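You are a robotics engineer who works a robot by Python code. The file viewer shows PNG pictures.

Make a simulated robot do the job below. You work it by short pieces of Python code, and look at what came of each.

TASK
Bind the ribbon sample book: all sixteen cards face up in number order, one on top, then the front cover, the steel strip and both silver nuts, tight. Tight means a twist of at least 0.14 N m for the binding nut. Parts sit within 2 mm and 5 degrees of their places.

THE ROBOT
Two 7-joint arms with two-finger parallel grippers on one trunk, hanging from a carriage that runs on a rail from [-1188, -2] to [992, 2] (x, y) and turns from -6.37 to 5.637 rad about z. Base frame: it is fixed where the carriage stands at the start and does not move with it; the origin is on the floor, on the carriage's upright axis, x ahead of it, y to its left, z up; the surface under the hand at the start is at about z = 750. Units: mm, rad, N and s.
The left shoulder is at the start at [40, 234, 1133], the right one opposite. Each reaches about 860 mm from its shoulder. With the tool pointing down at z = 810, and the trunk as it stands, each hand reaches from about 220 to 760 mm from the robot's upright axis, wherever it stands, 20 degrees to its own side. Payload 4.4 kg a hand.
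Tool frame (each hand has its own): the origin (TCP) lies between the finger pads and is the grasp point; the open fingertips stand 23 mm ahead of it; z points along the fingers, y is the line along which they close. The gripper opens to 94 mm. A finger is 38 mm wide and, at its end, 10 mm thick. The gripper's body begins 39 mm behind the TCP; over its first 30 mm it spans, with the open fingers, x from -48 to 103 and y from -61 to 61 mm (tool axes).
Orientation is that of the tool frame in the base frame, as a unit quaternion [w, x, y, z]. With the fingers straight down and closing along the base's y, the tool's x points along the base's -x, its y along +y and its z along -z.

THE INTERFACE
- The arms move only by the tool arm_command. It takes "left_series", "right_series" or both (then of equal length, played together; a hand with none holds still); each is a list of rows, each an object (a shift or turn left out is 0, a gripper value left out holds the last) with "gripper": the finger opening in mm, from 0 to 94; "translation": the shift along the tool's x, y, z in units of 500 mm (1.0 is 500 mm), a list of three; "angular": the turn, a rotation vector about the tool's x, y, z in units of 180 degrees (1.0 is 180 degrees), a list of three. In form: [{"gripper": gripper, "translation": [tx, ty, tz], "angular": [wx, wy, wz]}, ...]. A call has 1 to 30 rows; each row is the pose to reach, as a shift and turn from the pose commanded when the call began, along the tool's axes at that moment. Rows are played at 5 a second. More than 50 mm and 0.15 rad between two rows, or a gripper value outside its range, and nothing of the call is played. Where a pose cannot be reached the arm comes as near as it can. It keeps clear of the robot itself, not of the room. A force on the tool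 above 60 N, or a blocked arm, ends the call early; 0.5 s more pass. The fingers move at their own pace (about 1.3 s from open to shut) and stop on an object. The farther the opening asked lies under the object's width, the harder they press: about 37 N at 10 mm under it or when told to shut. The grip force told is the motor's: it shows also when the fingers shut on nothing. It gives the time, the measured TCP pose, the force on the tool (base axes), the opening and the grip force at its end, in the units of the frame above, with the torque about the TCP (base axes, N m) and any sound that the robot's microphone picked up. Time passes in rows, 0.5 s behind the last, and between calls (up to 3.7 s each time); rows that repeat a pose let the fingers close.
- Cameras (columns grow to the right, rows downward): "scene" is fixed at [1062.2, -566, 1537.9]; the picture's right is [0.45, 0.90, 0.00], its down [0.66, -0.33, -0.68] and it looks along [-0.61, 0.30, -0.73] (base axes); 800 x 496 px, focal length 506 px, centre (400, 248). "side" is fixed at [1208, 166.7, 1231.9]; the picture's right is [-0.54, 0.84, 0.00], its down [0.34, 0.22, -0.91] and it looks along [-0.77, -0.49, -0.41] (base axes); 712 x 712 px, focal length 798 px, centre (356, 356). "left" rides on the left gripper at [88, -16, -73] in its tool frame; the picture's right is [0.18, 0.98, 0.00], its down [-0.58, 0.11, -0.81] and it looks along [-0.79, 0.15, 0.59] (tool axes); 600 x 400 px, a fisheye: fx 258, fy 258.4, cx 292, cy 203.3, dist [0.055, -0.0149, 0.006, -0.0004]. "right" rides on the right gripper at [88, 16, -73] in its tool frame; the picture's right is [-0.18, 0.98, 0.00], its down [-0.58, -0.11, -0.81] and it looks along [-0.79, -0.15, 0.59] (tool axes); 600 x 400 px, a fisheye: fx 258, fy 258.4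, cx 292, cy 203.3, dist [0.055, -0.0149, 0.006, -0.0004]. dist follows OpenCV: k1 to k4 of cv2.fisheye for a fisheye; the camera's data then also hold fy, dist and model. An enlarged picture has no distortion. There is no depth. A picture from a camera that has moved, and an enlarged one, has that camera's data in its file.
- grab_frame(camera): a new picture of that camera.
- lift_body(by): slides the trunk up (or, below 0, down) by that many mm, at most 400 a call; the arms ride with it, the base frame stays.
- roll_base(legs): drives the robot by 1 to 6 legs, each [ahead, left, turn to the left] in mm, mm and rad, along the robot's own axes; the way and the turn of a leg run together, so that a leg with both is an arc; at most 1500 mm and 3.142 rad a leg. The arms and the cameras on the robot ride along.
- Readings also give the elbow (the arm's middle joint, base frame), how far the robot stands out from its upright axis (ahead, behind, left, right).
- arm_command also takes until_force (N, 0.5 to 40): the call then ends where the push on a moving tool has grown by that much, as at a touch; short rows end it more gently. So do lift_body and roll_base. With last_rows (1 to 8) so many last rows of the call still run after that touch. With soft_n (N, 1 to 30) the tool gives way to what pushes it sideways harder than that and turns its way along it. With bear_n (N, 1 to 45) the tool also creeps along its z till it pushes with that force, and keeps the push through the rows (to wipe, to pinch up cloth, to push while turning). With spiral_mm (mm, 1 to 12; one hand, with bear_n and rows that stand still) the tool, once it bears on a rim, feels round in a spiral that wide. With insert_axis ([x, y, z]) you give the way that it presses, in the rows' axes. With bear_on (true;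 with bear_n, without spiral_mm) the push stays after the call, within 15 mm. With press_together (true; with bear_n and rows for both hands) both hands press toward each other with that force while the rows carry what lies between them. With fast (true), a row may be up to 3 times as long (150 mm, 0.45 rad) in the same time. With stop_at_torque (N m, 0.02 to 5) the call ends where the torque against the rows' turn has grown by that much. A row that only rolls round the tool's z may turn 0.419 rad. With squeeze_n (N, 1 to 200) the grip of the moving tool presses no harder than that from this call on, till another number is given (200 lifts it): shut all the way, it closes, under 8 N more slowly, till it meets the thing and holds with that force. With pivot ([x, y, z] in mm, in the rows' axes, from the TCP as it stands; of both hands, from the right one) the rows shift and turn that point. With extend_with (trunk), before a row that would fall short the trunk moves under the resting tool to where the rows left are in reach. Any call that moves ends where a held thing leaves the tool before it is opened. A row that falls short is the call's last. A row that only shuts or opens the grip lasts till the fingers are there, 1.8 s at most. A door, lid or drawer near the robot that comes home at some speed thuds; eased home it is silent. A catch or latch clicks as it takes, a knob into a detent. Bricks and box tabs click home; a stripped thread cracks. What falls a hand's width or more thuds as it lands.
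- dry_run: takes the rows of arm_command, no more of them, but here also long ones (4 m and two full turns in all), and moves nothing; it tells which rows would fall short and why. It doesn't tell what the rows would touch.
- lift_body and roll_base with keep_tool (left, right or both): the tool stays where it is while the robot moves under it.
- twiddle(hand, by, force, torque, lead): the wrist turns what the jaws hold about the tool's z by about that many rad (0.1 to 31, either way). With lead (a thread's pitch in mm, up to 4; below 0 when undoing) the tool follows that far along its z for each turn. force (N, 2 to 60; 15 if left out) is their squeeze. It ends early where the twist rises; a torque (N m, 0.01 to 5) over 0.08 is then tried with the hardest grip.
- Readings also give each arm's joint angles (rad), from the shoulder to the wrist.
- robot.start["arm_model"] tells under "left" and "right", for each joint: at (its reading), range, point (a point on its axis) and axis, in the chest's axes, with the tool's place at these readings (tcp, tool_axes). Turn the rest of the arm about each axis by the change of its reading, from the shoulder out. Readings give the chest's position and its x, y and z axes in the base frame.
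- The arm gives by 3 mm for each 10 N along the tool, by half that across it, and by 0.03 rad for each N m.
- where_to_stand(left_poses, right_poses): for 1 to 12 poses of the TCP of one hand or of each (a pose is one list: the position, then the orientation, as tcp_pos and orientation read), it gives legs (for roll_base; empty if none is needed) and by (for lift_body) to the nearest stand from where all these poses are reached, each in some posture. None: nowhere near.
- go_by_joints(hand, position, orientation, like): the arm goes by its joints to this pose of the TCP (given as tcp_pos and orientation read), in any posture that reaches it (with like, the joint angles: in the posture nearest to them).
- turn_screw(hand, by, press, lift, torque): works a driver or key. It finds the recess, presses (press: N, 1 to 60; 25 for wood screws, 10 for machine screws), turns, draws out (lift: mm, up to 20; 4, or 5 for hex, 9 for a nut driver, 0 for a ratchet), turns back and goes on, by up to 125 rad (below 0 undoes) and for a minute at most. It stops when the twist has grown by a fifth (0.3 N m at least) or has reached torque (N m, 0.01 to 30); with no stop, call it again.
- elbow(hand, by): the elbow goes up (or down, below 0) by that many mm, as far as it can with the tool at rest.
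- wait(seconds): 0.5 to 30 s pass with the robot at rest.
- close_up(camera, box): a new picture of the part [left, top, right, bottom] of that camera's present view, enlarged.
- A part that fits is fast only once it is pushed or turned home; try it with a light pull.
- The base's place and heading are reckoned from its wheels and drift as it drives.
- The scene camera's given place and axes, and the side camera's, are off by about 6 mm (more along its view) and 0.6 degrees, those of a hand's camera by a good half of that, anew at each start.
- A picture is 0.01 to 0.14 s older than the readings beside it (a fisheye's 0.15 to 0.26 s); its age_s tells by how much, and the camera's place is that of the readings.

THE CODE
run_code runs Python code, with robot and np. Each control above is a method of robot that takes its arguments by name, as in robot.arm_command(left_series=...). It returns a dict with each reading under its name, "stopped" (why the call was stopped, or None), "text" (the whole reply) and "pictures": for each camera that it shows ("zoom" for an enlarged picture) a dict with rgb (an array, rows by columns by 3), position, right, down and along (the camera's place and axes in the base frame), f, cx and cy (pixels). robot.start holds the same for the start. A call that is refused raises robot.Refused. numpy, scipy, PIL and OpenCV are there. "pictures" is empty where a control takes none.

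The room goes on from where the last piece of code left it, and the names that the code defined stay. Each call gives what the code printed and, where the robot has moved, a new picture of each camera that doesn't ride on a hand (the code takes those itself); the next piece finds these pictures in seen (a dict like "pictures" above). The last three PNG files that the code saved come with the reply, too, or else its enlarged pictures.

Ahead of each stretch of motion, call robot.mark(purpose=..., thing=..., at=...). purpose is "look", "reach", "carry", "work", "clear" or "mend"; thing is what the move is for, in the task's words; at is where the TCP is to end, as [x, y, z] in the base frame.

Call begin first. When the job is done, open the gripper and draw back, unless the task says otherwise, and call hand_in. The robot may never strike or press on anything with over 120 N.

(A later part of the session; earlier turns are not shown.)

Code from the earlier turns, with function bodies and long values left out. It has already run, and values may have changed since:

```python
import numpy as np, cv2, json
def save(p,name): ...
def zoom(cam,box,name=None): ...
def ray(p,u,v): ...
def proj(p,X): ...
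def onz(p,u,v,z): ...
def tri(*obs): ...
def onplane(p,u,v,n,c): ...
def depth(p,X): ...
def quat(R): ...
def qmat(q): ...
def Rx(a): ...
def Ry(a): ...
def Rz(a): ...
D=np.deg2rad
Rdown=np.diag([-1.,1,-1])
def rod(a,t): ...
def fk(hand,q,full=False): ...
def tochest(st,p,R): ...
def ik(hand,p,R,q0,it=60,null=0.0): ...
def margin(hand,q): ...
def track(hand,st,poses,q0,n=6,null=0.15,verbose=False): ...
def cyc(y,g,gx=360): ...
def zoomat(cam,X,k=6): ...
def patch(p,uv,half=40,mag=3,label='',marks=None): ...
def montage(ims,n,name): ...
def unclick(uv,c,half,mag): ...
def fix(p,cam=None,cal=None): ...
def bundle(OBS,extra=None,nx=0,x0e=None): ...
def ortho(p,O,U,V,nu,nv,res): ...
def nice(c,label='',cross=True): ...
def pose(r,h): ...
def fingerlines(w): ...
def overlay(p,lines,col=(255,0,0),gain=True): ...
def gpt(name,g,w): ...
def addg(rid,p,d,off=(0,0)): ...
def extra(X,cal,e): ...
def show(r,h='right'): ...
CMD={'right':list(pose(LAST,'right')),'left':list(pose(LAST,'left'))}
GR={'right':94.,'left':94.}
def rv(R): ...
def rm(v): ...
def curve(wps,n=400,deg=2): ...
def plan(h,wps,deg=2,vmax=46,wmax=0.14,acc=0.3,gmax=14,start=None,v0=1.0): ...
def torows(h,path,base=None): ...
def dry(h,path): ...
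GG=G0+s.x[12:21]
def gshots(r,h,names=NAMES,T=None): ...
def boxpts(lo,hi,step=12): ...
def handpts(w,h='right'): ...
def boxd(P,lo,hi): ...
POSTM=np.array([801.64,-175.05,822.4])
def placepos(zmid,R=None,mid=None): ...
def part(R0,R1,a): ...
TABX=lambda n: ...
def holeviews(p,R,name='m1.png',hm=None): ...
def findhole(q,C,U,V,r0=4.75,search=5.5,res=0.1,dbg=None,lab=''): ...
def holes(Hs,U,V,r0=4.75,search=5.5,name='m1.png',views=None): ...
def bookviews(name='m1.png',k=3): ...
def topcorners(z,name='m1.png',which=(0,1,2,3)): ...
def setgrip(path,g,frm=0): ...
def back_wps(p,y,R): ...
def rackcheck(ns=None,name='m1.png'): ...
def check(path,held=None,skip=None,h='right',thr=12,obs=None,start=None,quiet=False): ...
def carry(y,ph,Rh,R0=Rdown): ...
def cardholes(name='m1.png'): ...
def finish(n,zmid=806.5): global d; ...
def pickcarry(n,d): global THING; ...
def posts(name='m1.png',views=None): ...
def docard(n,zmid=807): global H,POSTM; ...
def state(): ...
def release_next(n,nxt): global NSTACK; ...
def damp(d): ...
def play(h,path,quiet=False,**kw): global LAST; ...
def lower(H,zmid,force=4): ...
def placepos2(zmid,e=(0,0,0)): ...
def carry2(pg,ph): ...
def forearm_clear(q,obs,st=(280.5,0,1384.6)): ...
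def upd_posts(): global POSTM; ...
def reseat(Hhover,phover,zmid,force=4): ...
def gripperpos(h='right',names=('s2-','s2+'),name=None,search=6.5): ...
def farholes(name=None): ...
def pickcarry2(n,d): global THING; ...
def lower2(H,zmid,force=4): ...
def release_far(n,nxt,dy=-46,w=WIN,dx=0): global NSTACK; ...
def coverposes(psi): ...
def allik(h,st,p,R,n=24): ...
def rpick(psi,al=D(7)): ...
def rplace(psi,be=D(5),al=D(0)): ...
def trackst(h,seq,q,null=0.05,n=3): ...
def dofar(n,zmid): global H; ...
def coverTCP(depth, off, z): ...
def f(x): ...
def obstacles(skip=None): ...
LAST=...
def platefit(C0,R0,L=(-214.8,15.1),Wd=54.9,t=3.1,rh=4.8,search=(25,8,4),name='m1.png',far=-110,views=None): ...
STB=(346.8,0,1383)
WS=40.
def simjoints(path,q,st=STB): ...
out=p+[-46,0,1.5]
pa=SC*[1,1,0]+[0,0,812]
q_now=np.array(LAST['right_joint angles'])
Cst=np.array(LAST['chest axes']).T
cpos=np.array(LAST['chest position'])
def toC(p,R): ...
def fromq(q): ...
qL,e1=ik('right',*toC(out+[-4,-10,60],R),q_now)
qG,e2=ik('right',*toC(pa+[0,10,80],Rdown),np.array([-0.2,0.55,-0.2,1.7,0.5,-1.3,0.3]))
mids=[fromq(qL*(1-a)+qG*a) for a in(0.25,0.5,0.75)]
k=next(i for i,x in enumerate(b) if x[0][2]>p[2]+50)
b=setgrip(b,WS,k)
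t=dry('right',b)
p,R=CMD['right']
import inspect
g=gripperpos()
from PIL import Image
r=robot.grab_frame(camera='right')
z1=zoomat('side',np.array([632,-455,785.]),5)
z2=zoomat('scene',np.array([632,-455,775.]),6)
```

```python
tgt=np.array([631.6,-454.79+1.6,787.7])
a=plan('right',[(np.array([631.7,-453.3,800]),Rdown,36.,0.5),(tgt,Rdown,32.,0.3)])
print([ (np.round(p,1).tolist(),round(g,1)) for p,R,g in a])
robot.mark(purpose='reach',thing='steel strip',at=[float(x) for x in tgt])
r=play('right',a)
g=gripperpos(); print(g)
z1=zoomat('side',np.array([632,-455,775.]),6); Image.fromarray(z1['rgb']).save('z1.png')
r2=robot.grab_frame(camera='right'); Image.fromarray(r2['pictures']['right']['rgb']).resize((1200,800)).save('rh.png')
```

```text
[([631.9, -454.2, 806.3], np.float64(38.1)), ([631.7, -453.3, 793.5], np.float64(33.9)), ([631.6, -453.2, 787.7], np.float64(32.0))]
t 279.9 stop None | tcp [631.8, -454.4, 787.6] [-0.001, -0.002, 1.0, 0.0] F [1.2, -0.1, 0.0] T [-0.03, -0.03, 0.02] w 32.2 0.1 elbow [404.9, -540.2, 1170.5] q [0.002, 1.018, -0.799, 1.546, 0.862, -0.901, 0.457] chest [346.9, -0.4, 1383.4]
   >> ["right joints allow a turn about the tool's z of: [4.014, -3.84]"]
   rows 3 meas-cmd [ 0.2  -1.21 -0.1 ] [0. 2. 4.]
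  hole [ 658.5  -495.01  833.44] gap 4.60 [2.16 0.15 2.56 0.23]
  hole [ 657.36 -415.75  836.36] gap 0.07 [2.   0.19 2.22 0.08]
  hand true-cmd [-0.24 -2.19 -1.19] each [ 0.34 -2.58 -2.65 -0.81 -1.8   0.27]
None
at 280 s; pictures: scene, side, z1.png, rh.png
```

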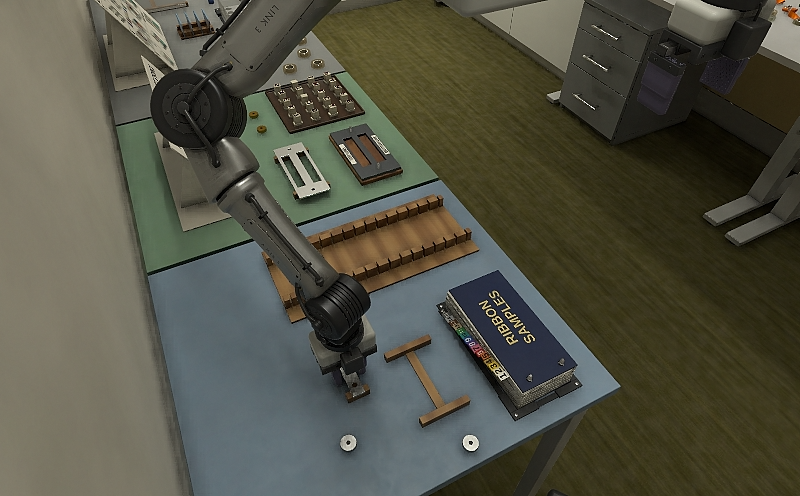

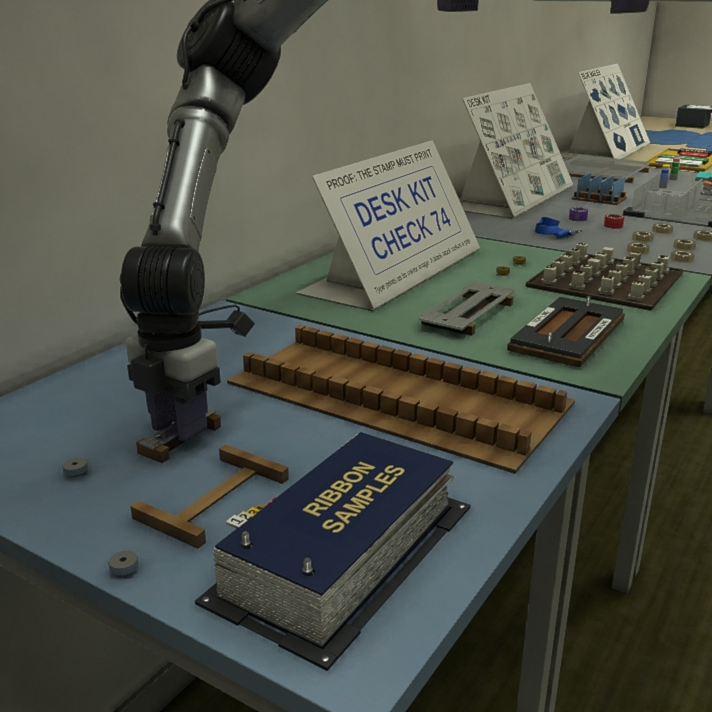

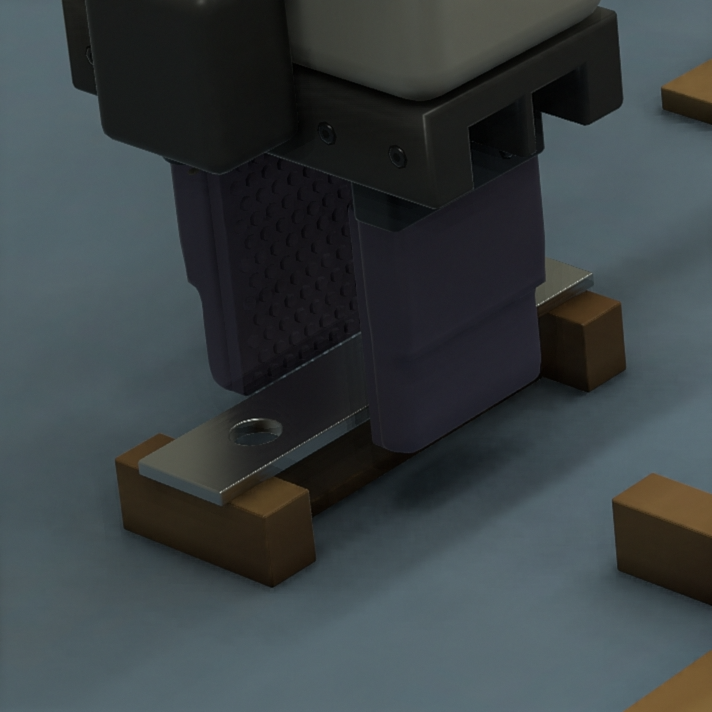

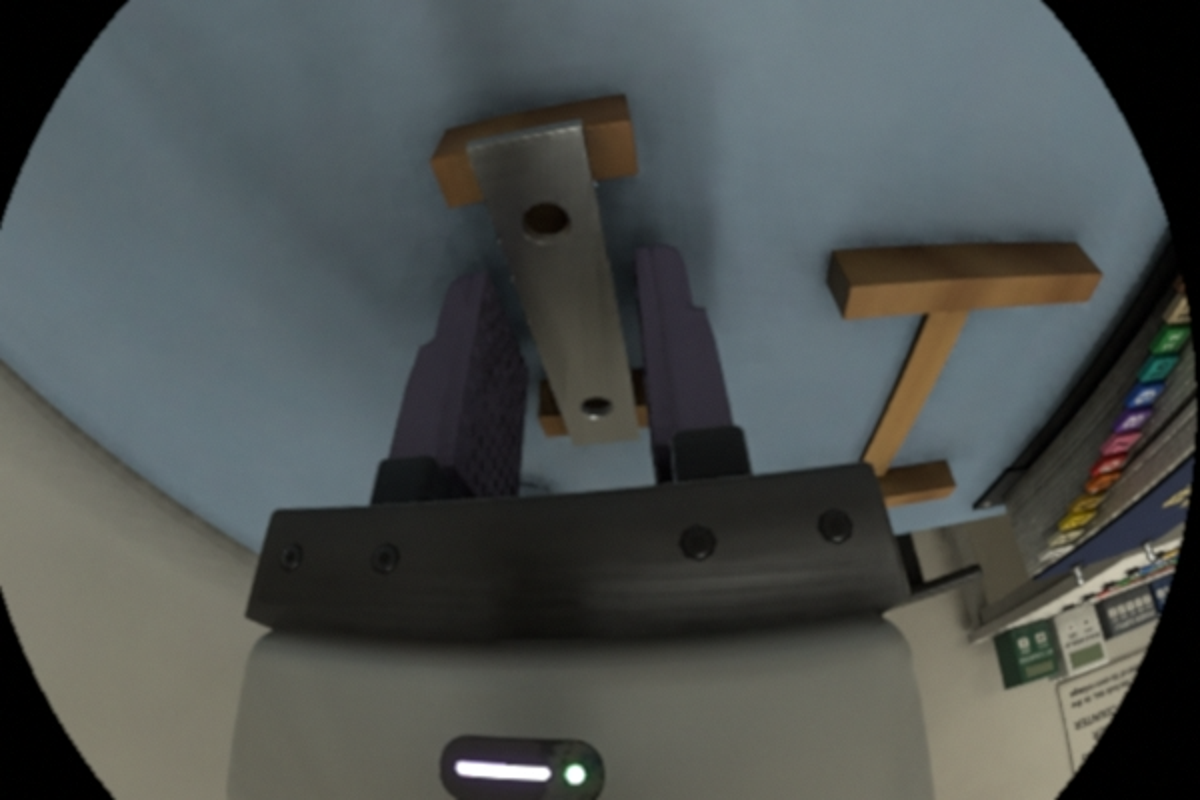

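```python
p,R=CMD['right']
r=play('right',[(p+[0,0,-0.7],R,24.),(p+[0,0,-0.7],R,8.),(p+[0,0,-0.7],R,8.),(p+[0,0,-0.7],R,8.)],squeeze_n=30)
z1=zoomat('side',np.array([632,-455,775.]),6); Image.fromarray(z1['rgb']).save('z1.png')
r2=robot.grab_frame(camera='right'); Image.fromarray(r2['pictures']['right']['rgb']).resize((1200,800)).save('rh.png')
RH0=r2['pictures']['right']
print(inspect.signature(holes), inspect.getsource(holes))
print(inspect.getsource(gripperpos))
```

```text
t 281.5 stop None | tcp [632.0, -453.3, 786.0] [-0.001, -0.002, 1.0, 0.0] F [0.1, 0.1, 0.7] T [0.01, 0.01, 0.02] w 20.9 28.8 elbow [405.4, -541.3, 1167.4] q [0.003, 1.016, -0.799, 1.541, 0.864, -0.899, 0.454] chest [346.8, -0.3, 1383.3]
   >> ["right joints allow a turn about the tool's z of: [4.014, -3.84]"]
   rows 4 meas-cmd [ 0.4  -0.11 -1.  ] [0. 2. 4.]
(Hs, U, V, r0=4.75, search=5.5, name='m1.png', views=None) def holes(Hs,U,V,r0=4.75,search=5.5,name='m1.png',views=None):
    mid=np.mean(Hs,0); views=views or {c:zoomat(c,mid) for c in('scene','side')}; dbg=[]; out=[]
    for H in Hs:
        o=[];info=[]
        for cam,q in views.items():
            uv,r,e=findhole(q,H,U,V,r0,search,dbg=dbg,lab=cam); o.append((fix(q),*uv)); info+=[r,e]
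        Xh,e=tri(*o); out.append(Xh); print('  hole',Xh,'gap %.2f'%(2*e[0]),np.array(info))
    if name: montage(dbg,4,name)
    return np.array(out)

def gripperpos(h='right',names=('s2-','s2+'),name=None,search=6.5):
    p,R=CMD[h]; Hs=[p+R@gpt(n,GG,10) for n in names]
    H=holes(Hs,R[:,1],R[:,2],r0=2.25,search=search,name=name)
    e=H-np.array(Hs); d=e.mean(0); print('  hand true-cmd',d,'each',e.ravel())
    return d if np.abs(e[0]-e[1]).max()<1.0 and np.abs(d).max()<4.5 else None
at 282 s; pictures: scene, side, z1.png, rh.png
```

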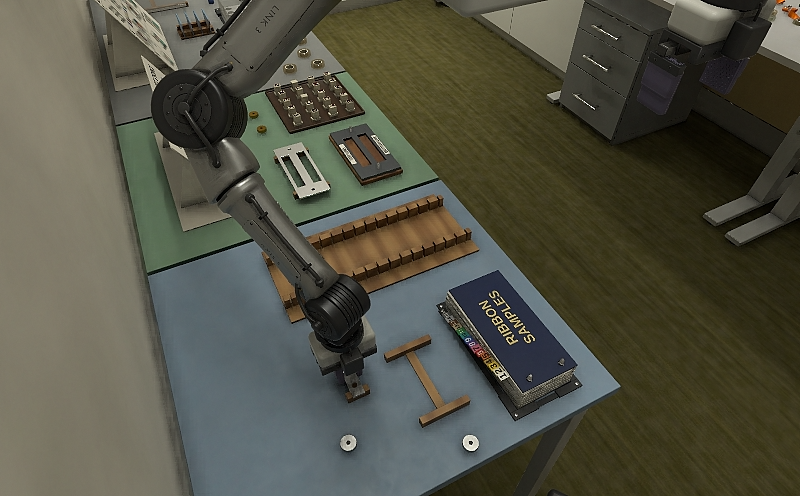

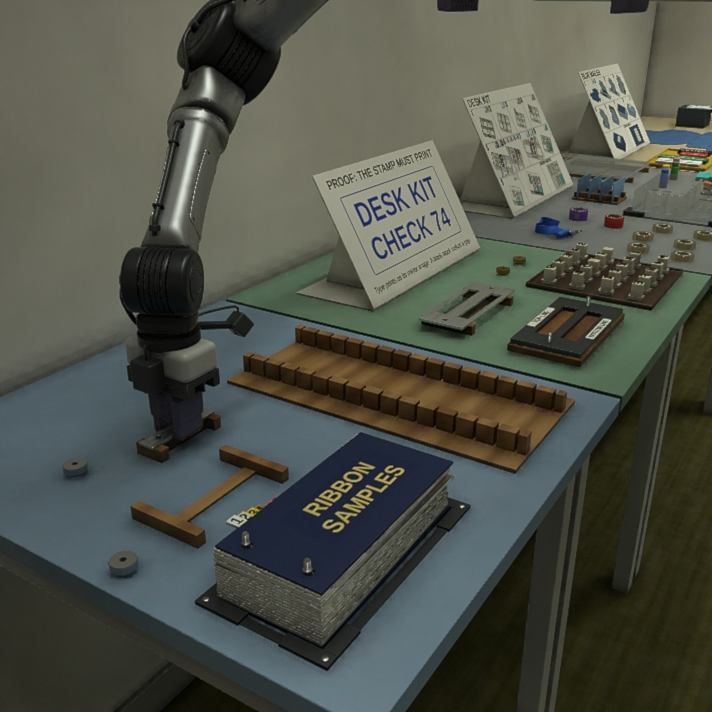

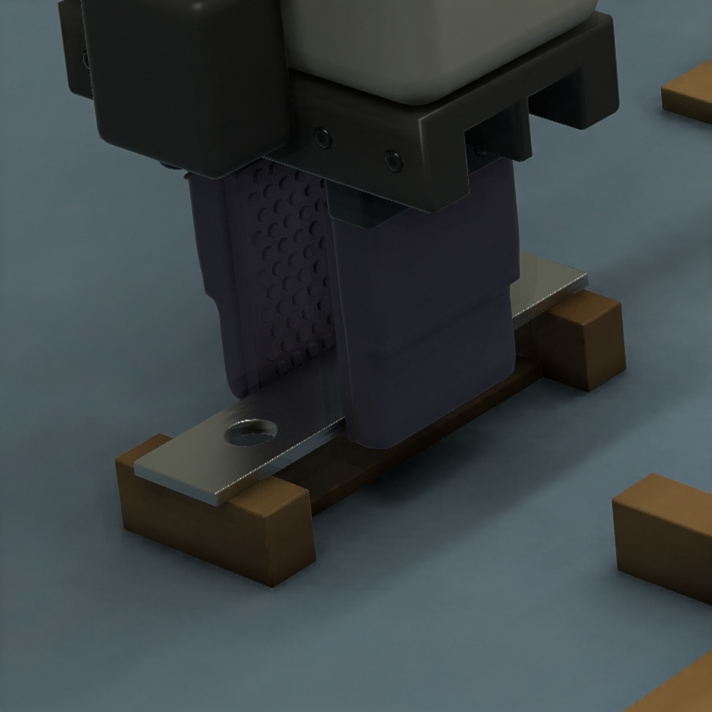

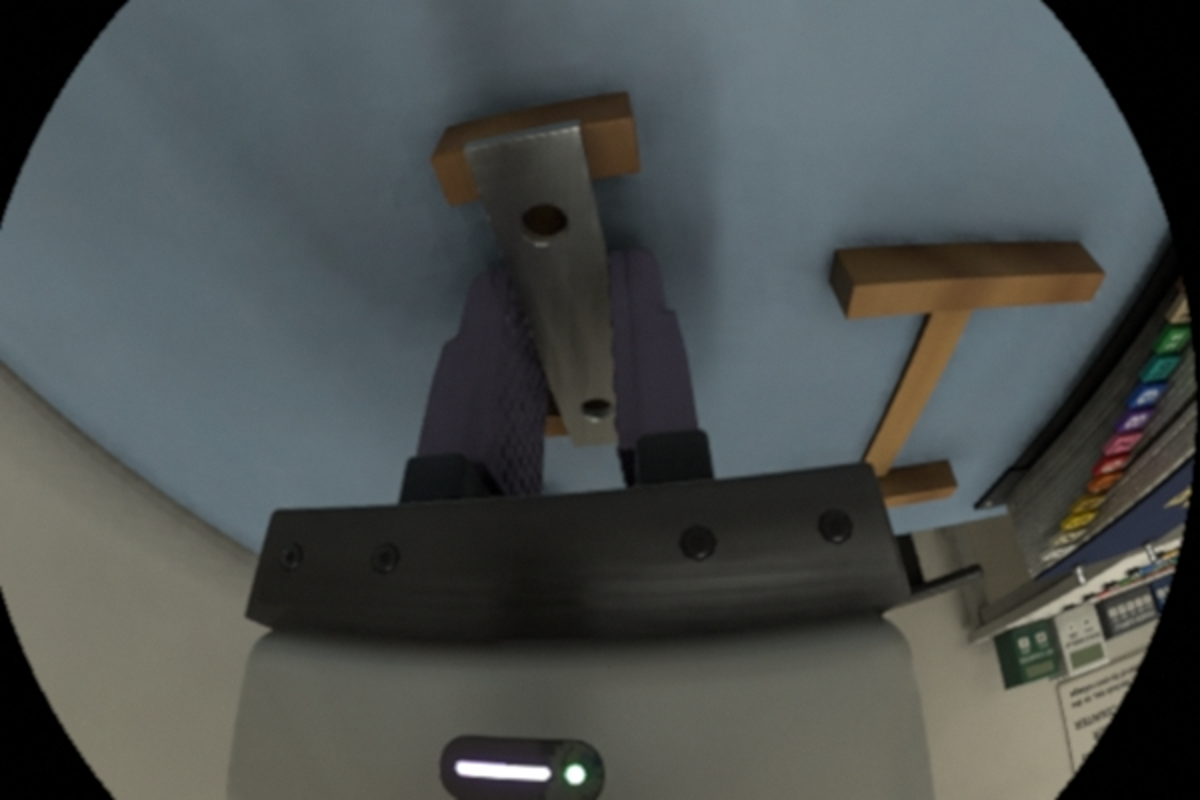

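```python
print(upd_posts(),POSTM)
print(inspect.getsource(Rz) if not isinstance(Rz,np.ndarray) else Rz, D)
P=posts()
RS=rm(np.array([0,0,-np.pi/2]))@Rdown; print(RS)
p,R=CMD['right']
hov=np.array([POSTM[0],POSTM[1],849.0])
held=np.array([[x,y,z] for x in np.linspace(-52.5,52.5,9) for y in(-10.5,10.5) for z in(17.5,21)])
c=plan('right',[(p+[0,0,45],Rdown,None,0.6),(p+[25,40,100],rm(np.array([0,0,-0.2]))@Rdown),(hov+[-15,-25,45],RS),(hov+[0,0,22],RS,None,0.5),(hov,RS,None,0.3)])
print(list(obstacles()))
check(c,held); dry('right',c)
print([np.round(x[0]).tolist() for x in c])
```

```text
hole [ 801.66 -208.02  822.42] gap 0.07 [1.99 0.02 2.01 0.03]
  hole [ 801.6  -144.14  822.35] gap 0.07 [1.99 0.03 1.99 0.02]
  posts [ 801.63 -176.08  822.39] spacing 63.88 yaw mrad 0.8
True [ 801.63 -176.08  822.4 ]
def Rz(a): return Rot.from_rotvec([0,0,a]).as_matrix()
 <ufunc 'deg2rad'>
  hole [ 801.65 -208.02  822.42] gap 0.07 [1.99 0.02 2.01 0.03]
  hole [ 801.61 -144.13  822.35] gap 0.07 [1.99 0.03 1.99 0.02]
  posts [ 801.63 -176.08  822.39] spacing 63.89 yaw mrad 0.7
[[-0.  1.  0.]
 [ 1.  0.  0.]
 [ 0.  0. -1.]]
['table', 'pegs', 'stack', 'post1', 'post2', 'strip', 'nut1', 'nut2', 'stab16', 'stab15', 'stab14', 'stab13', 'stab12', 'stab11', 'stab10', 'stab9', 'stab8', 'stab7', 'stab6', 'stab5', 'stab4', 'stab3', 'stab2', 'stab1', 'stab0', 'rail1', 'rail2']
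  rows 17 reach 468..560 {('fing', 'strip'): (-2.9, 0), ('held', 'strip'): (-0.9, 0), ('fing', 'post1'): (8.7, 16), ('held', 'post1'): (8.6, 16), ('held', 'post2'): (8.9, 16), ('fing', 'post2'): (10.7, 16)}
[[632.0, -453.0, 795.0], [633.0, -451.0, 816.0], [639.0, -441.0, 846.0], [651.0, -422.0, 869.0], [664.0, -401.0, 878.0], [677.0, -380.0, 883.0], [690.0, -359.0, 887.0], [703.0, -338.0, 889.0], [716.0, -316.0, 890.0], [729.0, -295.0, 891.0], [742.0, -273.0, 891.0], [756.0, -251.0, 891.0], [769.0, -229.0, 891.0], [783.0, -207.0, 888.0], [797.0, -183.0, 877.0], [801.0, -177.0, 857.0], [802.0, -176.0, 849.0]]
at 282 s; pictures: scene, side, m1.png
```

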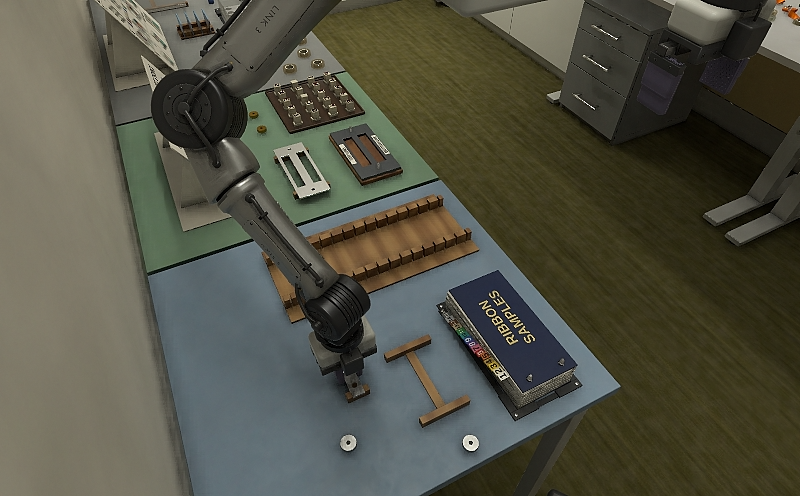

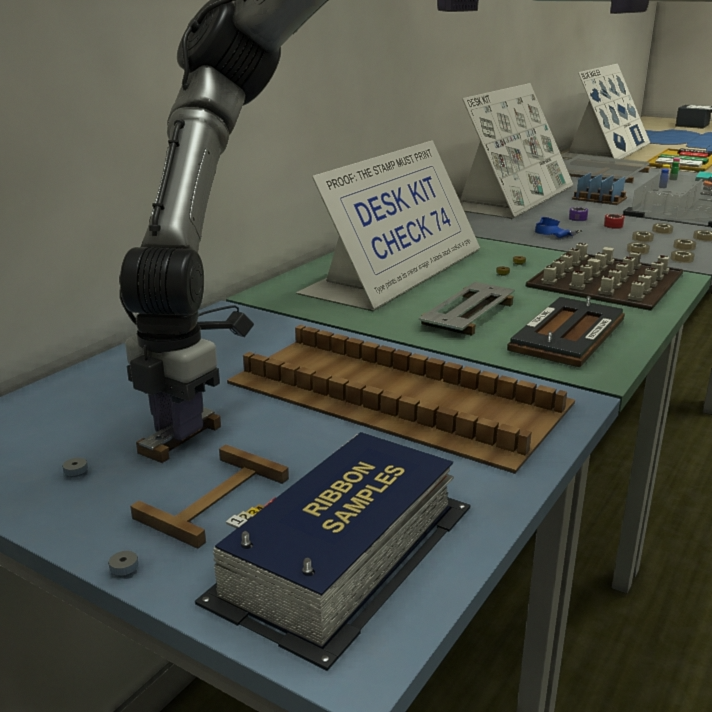

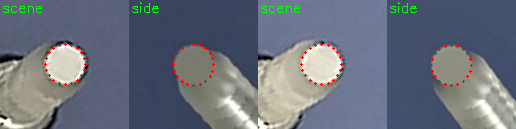

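```python
d=dry('right',c); print(d)
if 'every row is in reach' in str(d):
    robot.mark(purpose='carry',thing='steel strip',at=[float(POSTM[0]),float(POSTM[1]),832.0])
    r=play('right',c)
    zs=zoomat('side',np.r_[POSTM[:2],830.],6); zc=zoomat('scene',np.r_[POSTM[:2],830.],6)
    Image.fromarray(zs['rgb']).save('z1.png'); Image.fromarray(zc['rgb']).save('z2.png')
    r2=robot.grab_frame(camera='right'); Image.fromarray(r2['pictures']['right']['rgb']).resize((1200,800)).save('rh.png')
```

```text
every row is in reach
t 283.5 stop stopped in row 8 (right hand): the held thing left the tool; the commanded pose is now the measured one | tcp [683.2, -373.2, 883.6] [-0.002, 0.243, 0.97, -0.002] F [-0.7, -0.2, -0.1] T [-0.04, 0.0, 0.01] w 8.1 0.1 elbow [423.0, -531.8, 1157.6] q [0.07, 0.967, -0.67, 1.855, 0.799, -1.295, 1.115] chest [346.3, 1.0, 1383.5]
   >> ["right joints allow a turn about the tool's z of: [3.142, -4.363]", 'stopped in row 8 (right hand): the held thing left the tool; the commanded pose is now the measured one']
at 284 s; pictures: scene, side, z1.png, z2.png, rh.png
```

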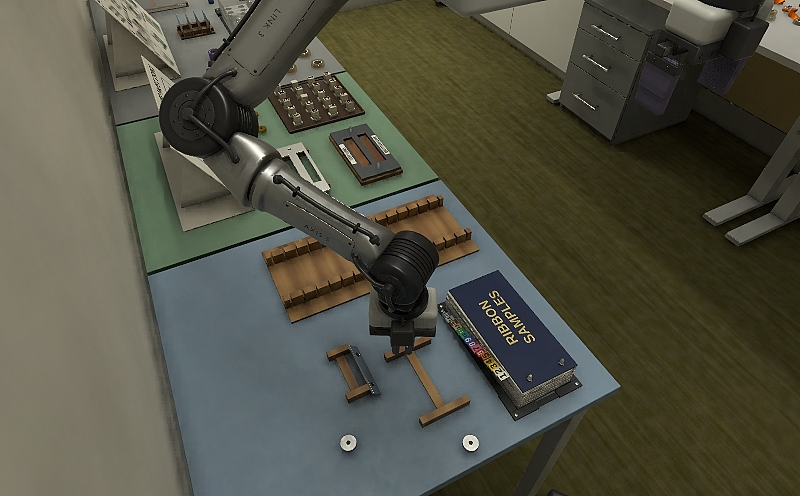

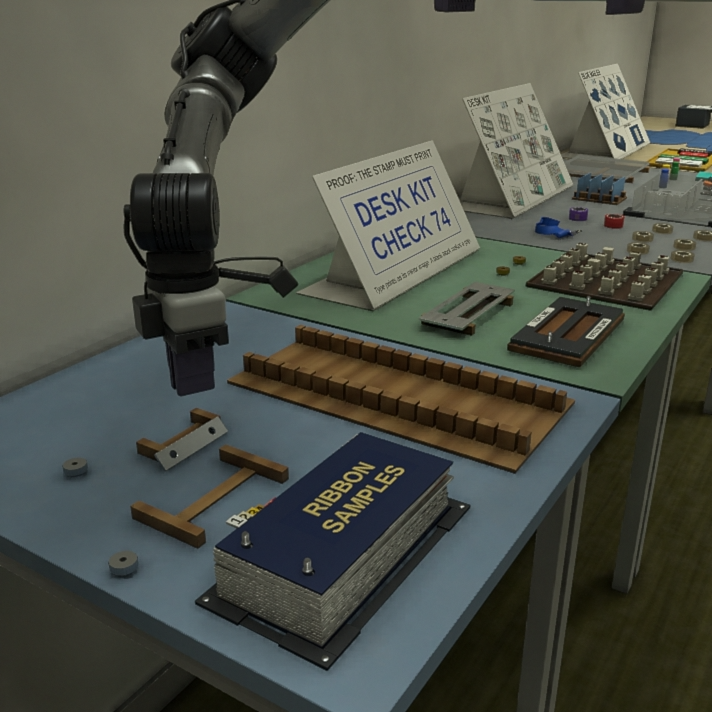

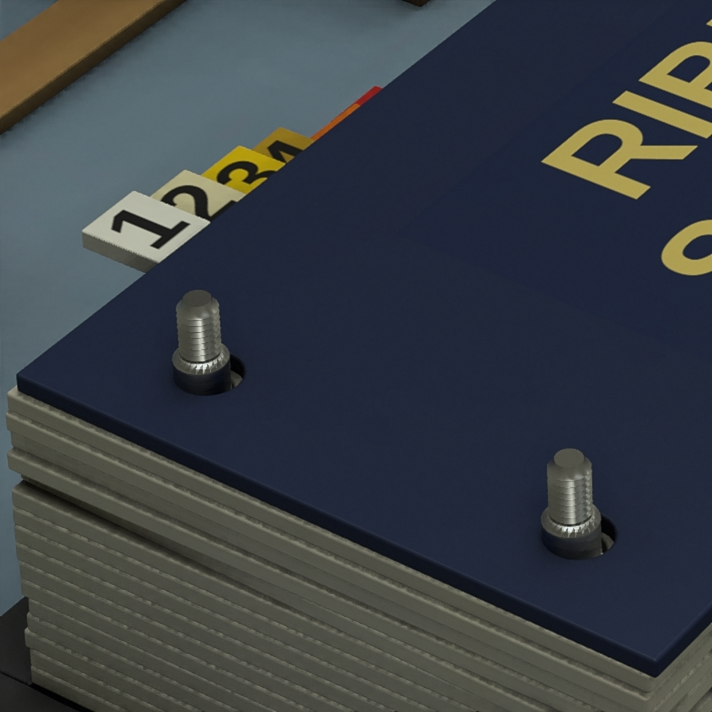

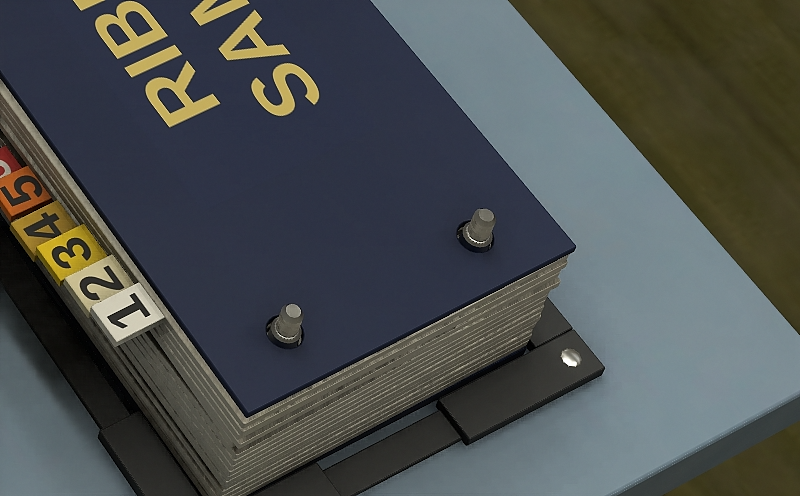

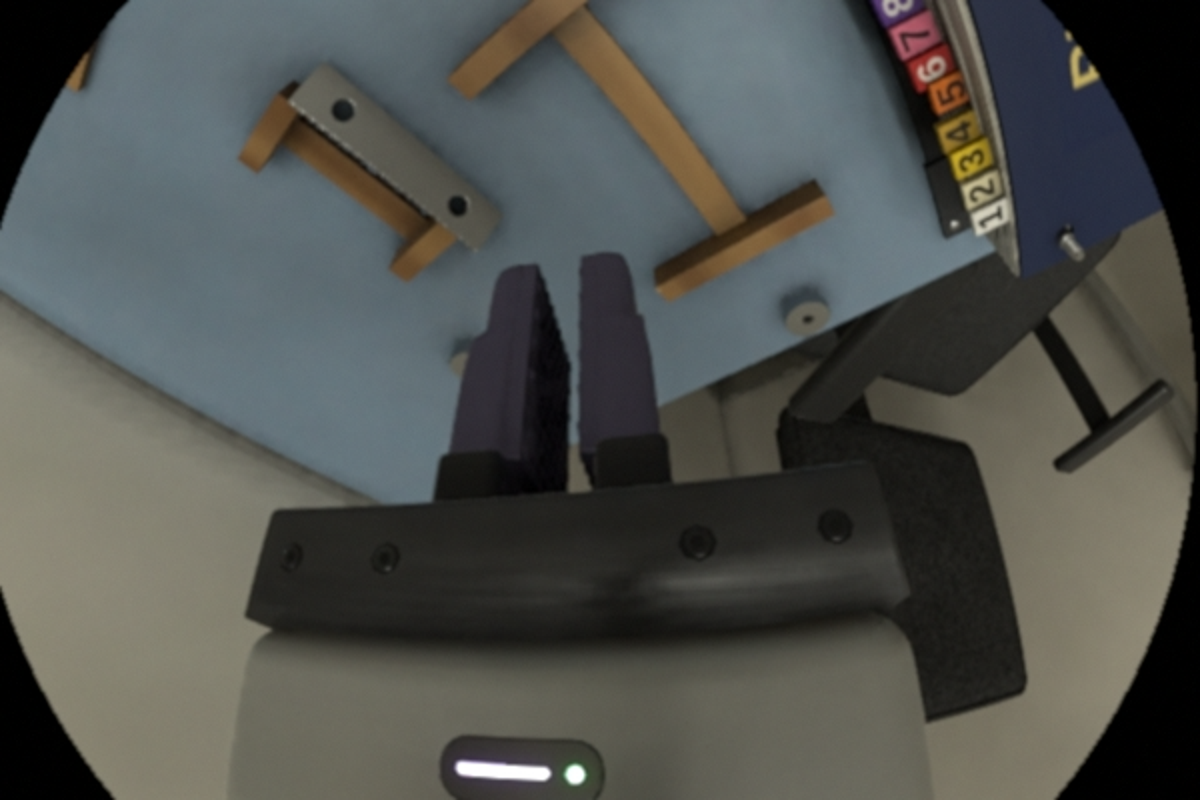

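```python
print(r['text'][-900:])
zs=zoomat('side',np.array([640,-430,760.]),6); zc=zoomat('scene',np.array([640,-430,760.]),6)
Image.fromarray(zs['rgb']).resize((1068,1068),Image.LANCZOS).save('z1.png'); Image.fromarray(zc['rgb']).resize((1200,744),Image.LANCZOS).save('z2.png')
zr=robot.close_up(camera='right',box=[105,15,275,150])['pictures']['zoom']; Image.fromarray(zr['rgb']).save('z3.png')
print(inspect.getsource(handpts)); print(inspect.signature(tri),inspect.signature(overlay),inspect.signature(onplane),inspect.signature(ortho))
```

```text
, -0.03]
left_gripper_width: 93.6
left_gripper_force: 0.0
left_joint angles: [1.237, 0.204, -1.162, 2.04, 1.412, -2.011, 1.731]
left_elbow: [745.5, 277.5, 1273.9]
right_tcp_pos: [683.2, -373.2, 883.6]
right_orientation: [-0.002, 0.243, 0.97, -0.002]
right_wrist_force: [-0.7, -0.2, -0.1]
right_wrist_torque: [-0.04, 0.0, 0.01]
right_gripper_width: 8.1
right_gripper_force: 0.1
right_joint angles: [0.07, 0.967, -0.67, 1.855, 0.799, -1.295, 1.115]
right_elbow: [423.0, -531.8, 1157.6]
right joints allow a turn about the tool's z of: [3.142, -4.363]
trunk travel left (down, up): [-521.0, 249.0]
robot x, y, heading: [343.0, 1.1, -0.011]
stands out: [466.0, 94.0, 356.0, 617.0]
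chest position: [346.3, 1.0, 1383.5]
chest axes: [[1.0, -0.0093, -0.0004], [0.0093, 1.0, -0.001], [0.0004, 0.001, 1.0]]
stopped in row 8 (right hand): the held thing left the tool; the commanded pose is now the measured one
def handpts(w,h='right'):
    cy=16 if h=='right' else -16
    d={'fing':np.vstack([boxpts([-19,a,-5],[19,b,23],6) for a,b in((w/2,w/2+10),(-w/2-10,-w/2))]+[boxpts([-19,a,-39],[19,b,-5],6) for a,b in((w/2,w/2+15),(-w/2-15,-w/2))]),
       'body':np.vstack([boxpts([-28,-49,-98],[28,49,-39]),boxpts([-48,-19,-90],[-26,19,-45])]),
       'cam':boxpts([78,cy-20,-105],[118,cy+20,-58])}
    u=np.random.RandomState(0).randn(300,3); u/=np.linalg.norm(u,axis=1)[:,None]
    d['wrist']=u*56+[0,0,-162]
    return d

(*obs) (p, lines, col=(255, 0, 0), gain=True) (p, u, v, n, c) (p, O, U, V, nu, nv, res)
at 284 s; pictures: z1.png, z2.png, z3.png
```

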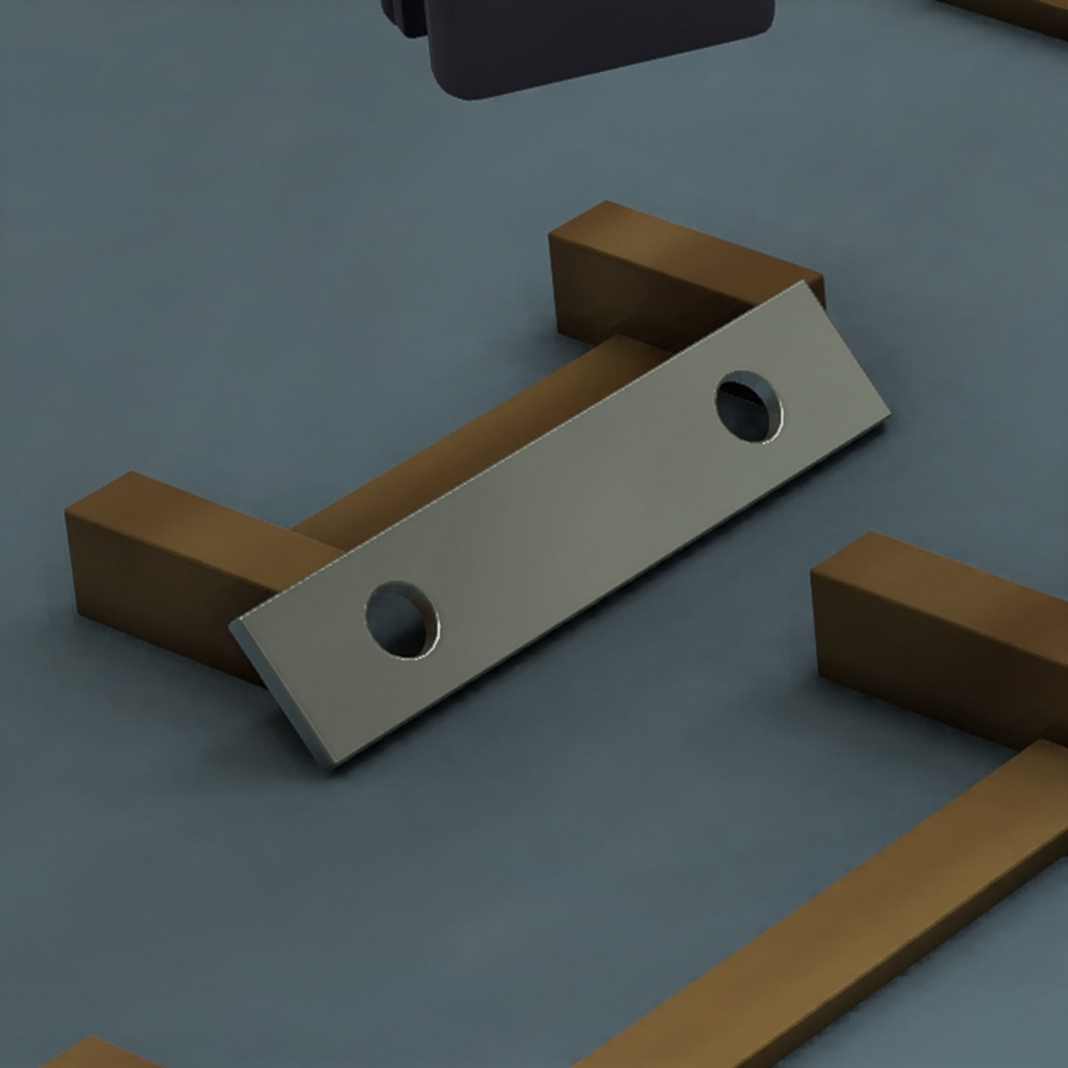

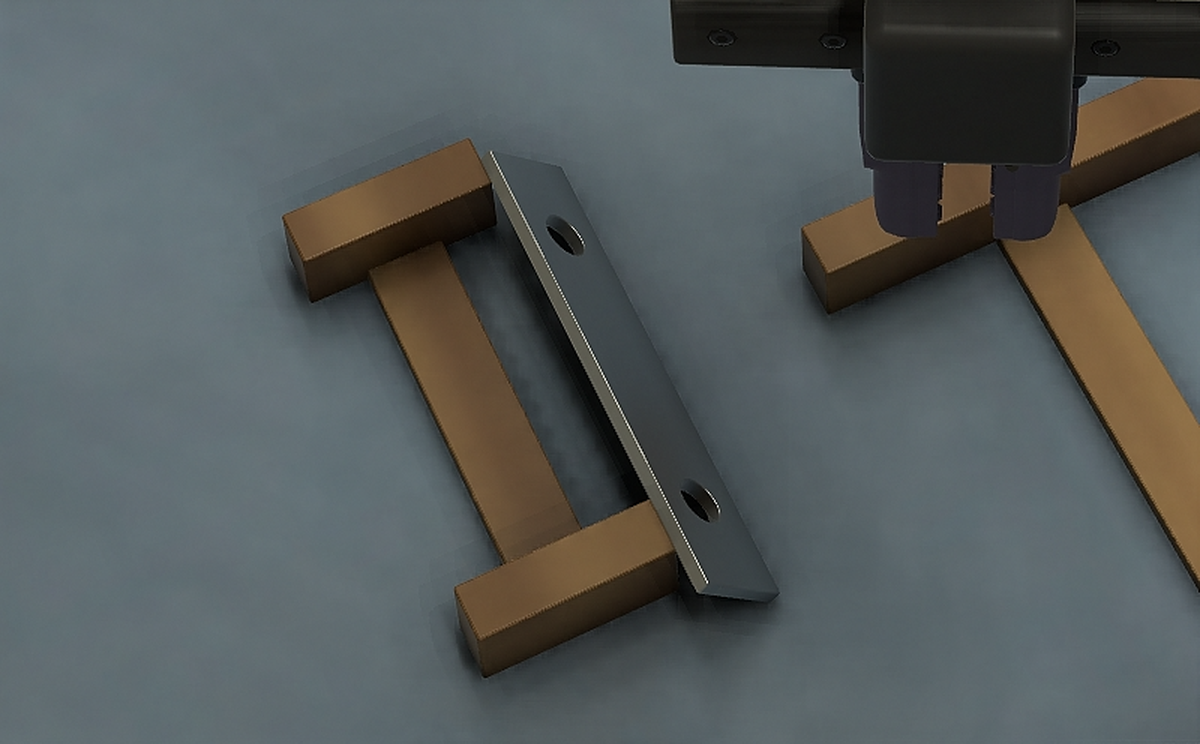

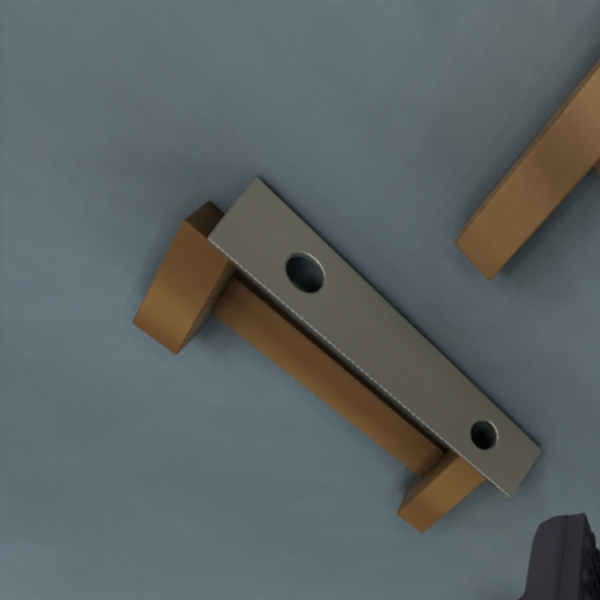

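```python
fs,fc=fix(zs),fix(zc)
def T(a,b):
    X,e=tri((fs,a[0]/1.5,a[1]/1.5),(fc,b[0]/1.5,b[1]/1.5)); return X,e
pts={'far top':((803,280),(493,151)),'far low':((891,413),(561,167)),'near top':((242,617),(708,584)),'near low':((336,765),(778,595)),
'near top back':((229,625),(701,593)),
'blkN -y near':((65,513),(481,640)),'blkN -y far':((132,471),(455,588)),'blkF -y near':((548,234),(306,259)),'blkF -y far':((606,201),(283,216)),'blkF +y far':((824,275),(470,139)),
'bar far -y':((620,335),(370,269)),'rail -y near':((811,574),(826,272)),'rail -y far':((872,531),(803,228))}
Q={}
for k,(a_,b_) in pts.items():
    X,e=T(a_,b_); Q[k]=X; print(k,X,e)
w=Q['near top']-Q['near low']; print(np.linalg.norm(w),np.degrees(np.arctan2(w[2],-w[1])))
w=Q['far top']-Q['far low']; print(np.linalg.norm(w),np.degrees(np.arctan2(w[2],-w[1])))
print(onz(fc,443/1.5,242/1.5,Q['bar far -y'][2]),onz(fc,580/1.5,528/1.5,Q['bar far -y'][2]),onz(fc,505/1.5,562/1.5,Q['bar far -y'][2]), onz(fc,650/1.5,500/1.5,766.3), onz(fc,676/1.5,552/1.5,766.3))
```

```text
far top [ 589.   -432.52  769.  ] [0.05 0.05]
far low [ 588.57 -418.83  752.6 ] [0.08 0.08]
near top [ 691.57 -432.8   768.75] [0.19 0.19]
near low [ 691.54 -419.05  752.11] [0.14 0.14]
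near top back [ 692.12 -434.51  767.42] [0.06 0.06]
blkN -y near [ 681.95 -474.11  765.87] [0.1 0.1]
blkN -y far [ 670.32 -474.42  766.13] [0.03 0.03]
blkF -y near [ 593.94 -474.14  766.38] [0.34 0.34]
blkF -y far [ 582.44 -474.54  766.02] [0.08 0.08]
blkF +y far [ 582.47 -434.96  765.99] [0.04 0.04]
bar far -y [ 594.25 -462.11  754.31] [0.2 0.2]
rail -y near [ 641.25 -384.71  765.41] [0.31 0.31]
rail -y far [ 630.38 -384.48  766.02] [0.05 0.05]
21.581304927236367 50.44502947839492
21.369778813501703 50.138380939220276
[ 594.84 -446.83  754.31] [ 663.63 -447.18  754.31] [ 663.71 -462.55  754.31] [ 670.33 -435.09  766.3 ] [ 682.12 -435.08  766.3 ]
at 284 s; pictures: none, as the robot has not moved
```

```python
print(obstacles()['rail1'],obstacles()['rail2'],obstacles()['strip'],obstacles()['nut1'],obstacles()['nut2'],obstacles()['stack'])
print(GG)
q=zoomat('scene',np.array([720,-400,760.]),3)
im=ortho(fix(q),[720,-400,766],[0,1,0],[1,0,0],801,801,0.35)
im=np.ascontiguousarray(im).astype(np.uint8)
for x in range(600,861,20):
    v=int(400+(x-720)/0.35); cv2.line(im,(0,v),(12,v),(255,255,0),1); cv2.putText(im,str(x),(14,v+4),0,0.4,(255,255,0),1)
for y in range(-520,-260,20):
    u=int(400+(y+400)/0.35); cv2.line(im,(u,0),(u,12),(255,255,0),1); cv2.putText(im,str(y),(u-18,24),0,0.4,(255,255,0),1)
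Image.fromarray(im).save('o.png')
```

```text
([762, -383, 750], [774, -295, 766]) ([600, -402, 750], [614, -290, 766]) ([578, -476, 750], [686, -434, 769.6]) ([732, -516, 750], [762, -486, 762.5]) ([817, -346, 750], [847, -316, 762.5]) ([587, -236, 750], [817, -120, 808.68])
[-26.57  21.38  39.24 -48.39  10.13  15.1  -32.78 -18.     5.35]
at 284 s; pictures: o.png
```

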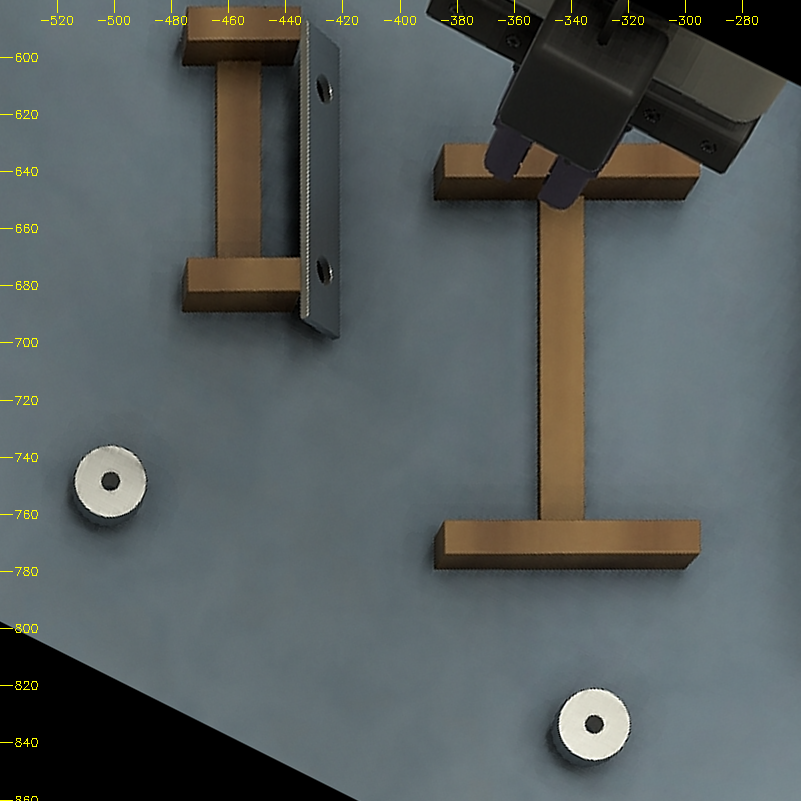

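```python
_ob6=obstacles
def obstacles(skip=None):
    o=_ob6(skip); o.pop('strip')
    o['rail2']=([630,-385,750],[642,-295,766])
    o['blkF']=([582.4,-474.5,750],[594,-435,766.2]); o['blkN']=([670.3,-474.5,750],[682,-435,766.2]); o['bar']=([594,-462.5,750],[670.3,-446.8,754.3])
    return o
th=np.radians(39.7); RT=rm(np.array([th,0,0]))@Rdown; dT=RT[:,2]; nT=RT[:,1]; print(dT,nT)
E=np.array([640.2,-432.6,769.0])
def tcpT(s,off): return E-1.5*nT+(s-23)*dT+off*nT
pre=tcpT(-8,3.5); print(pre)
p,R=CMD['right']; print(p,GR['right'])
a=plan('right',[(pre-45*dT+[8,18,14],RT,16.),(pre-18*dT,RT,16.,0.5),(pre,RT,16.,0.3)])
check(a); print(dry('right',a))
print([np.round(x[0]).tolist() for x in a])
q=LAST['right_joint angles']; print(STB)
simjoints(a,q)
print(check([(tcpT(7,3.5),RT,16.),(tcpT(10,0),RT,3.)],start=(pre,RT,16.)))
```

```text
[ 0.    0.64 -0.77] [0.   0.77 0.64]
[ 640.2  -450.86  794.13]
[ 683.2 -373.2  883.6] 8.0
  rows 11 reach 472..618 {('fing', 'blkN'): (11.1, 10), ('fing', 'bar'): (10.6, 10)}
every row is in reach
[[682.0, -375.0, 883.0], [680.0, -381.0, 880.0], [676.0, -391.0, 875.0], [671.0, -404.0, 869.0], [665.0, -417.0, 862.0], [660.0, -430.0, 854.0], [654.0, -443.0, 846.0], [649.0, -455.0, 837.0], [643.0, -461.0, 817.0], [640.0, -455.0, 800.0], [640.0, -451.0, 794.0]]
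(346.8, 0, 1383)
   err 0.000 marg 0.66 maxstep [0.03 0.06 0.03 0.12 0.21 0.12 0.28] end [-0.05  0.92 -0.54  1.17  1.85 -1.07 -0.51] elbow zmin 1141 ymin -560
  rows 2 reach 622..626 {('fing', 'table'): (2.0, 1), ('fing', 'blkN'): (11.1, 1), ('fing', 'bar'): (4.3, 0)}
{('fing', 'table'): (2.0, 1), ('fing', 'blkN'): (11.1, 1), ('fing', 'bar'): (4.3, 0)}
at 284 s; pictures: scene, side
```

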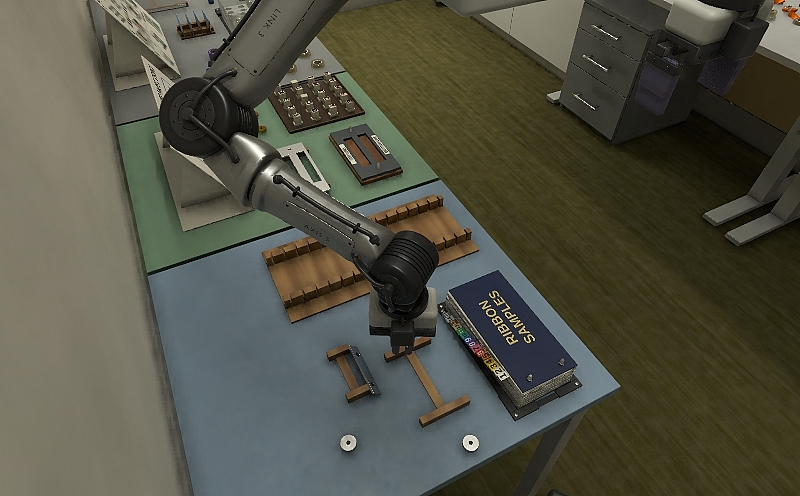

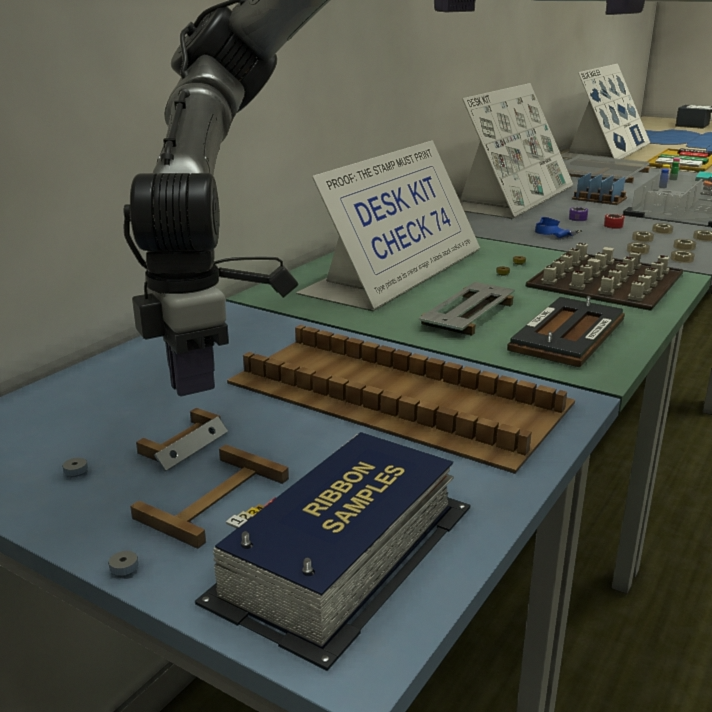

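```python
robot.mark(purpose='mend',thing='steel strip',at=[float(x) for x in tcpT(10,0)])
r=play('right',a)
g=gripperpos(names=('s1+','s2+'),name='m1.png'); print(g)
def sideview(X,name='z1.png',g=None,w=None,cam='side'):
    q=zoomat(cam,np.array(X,float),6)
    if g is not None:
        p,R=CMD['right']; L=fingerlines(w)@R.T+p+g
        im=overlay(q,L)
    else: im=q['rgb']
    im=Image.fromarray(im); im.resize((int(im.width*1.5),int(im.height*1.5)),Image.LANCZOS).save(name); return q
sideview([640,-440,775],g=g if g is not None else np.zeros(3),w=16)
r2=robot.close_up(camera='right',box=[200,60,380,240]); Image.fromarray(r2['pictures']['zoom']['rgb']).save('rh.png')
```

```text
t 286.3 stop None | tcp [640.2, -446.6, 793.9] [0.002, -0.004, 0.94, 0.341] F [-0.7, -0.3, -0.4] T [-0.01, 0.0, 0.0] w 15.8 0.1 elbow [398.8, -515.6, 1137.5] q [-0.042, 0.897, -0.52, 1.175, 1.824, -1.08, -0.508] chest [347.3, 0.8, 1384.4]
   >> ["right joints allow a turn about the tool's z of: [3.665, -2.443]"]
   rows 11 meas-cmd [ 0.    4.26 -0.23] [ 3.11 -6.48  6.17]
  hole [ 665.11 -462.12  845.03] gap 0.07 [2.17 0.16 2.31 0.06]
  hole [ 664.96 -448.56  856.37] gap 0.06 [2.13 0.14 2.33 0.11]
  hand true-cmd [-1.73  3.11 -0.03] each [-1.66  3.21  0.01 -1.8   3.02 -0.06]
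[-1.73  3.11 -0.03]
at 286 s; pictures: scene, side, m1.png, z1.png, rh.png
```

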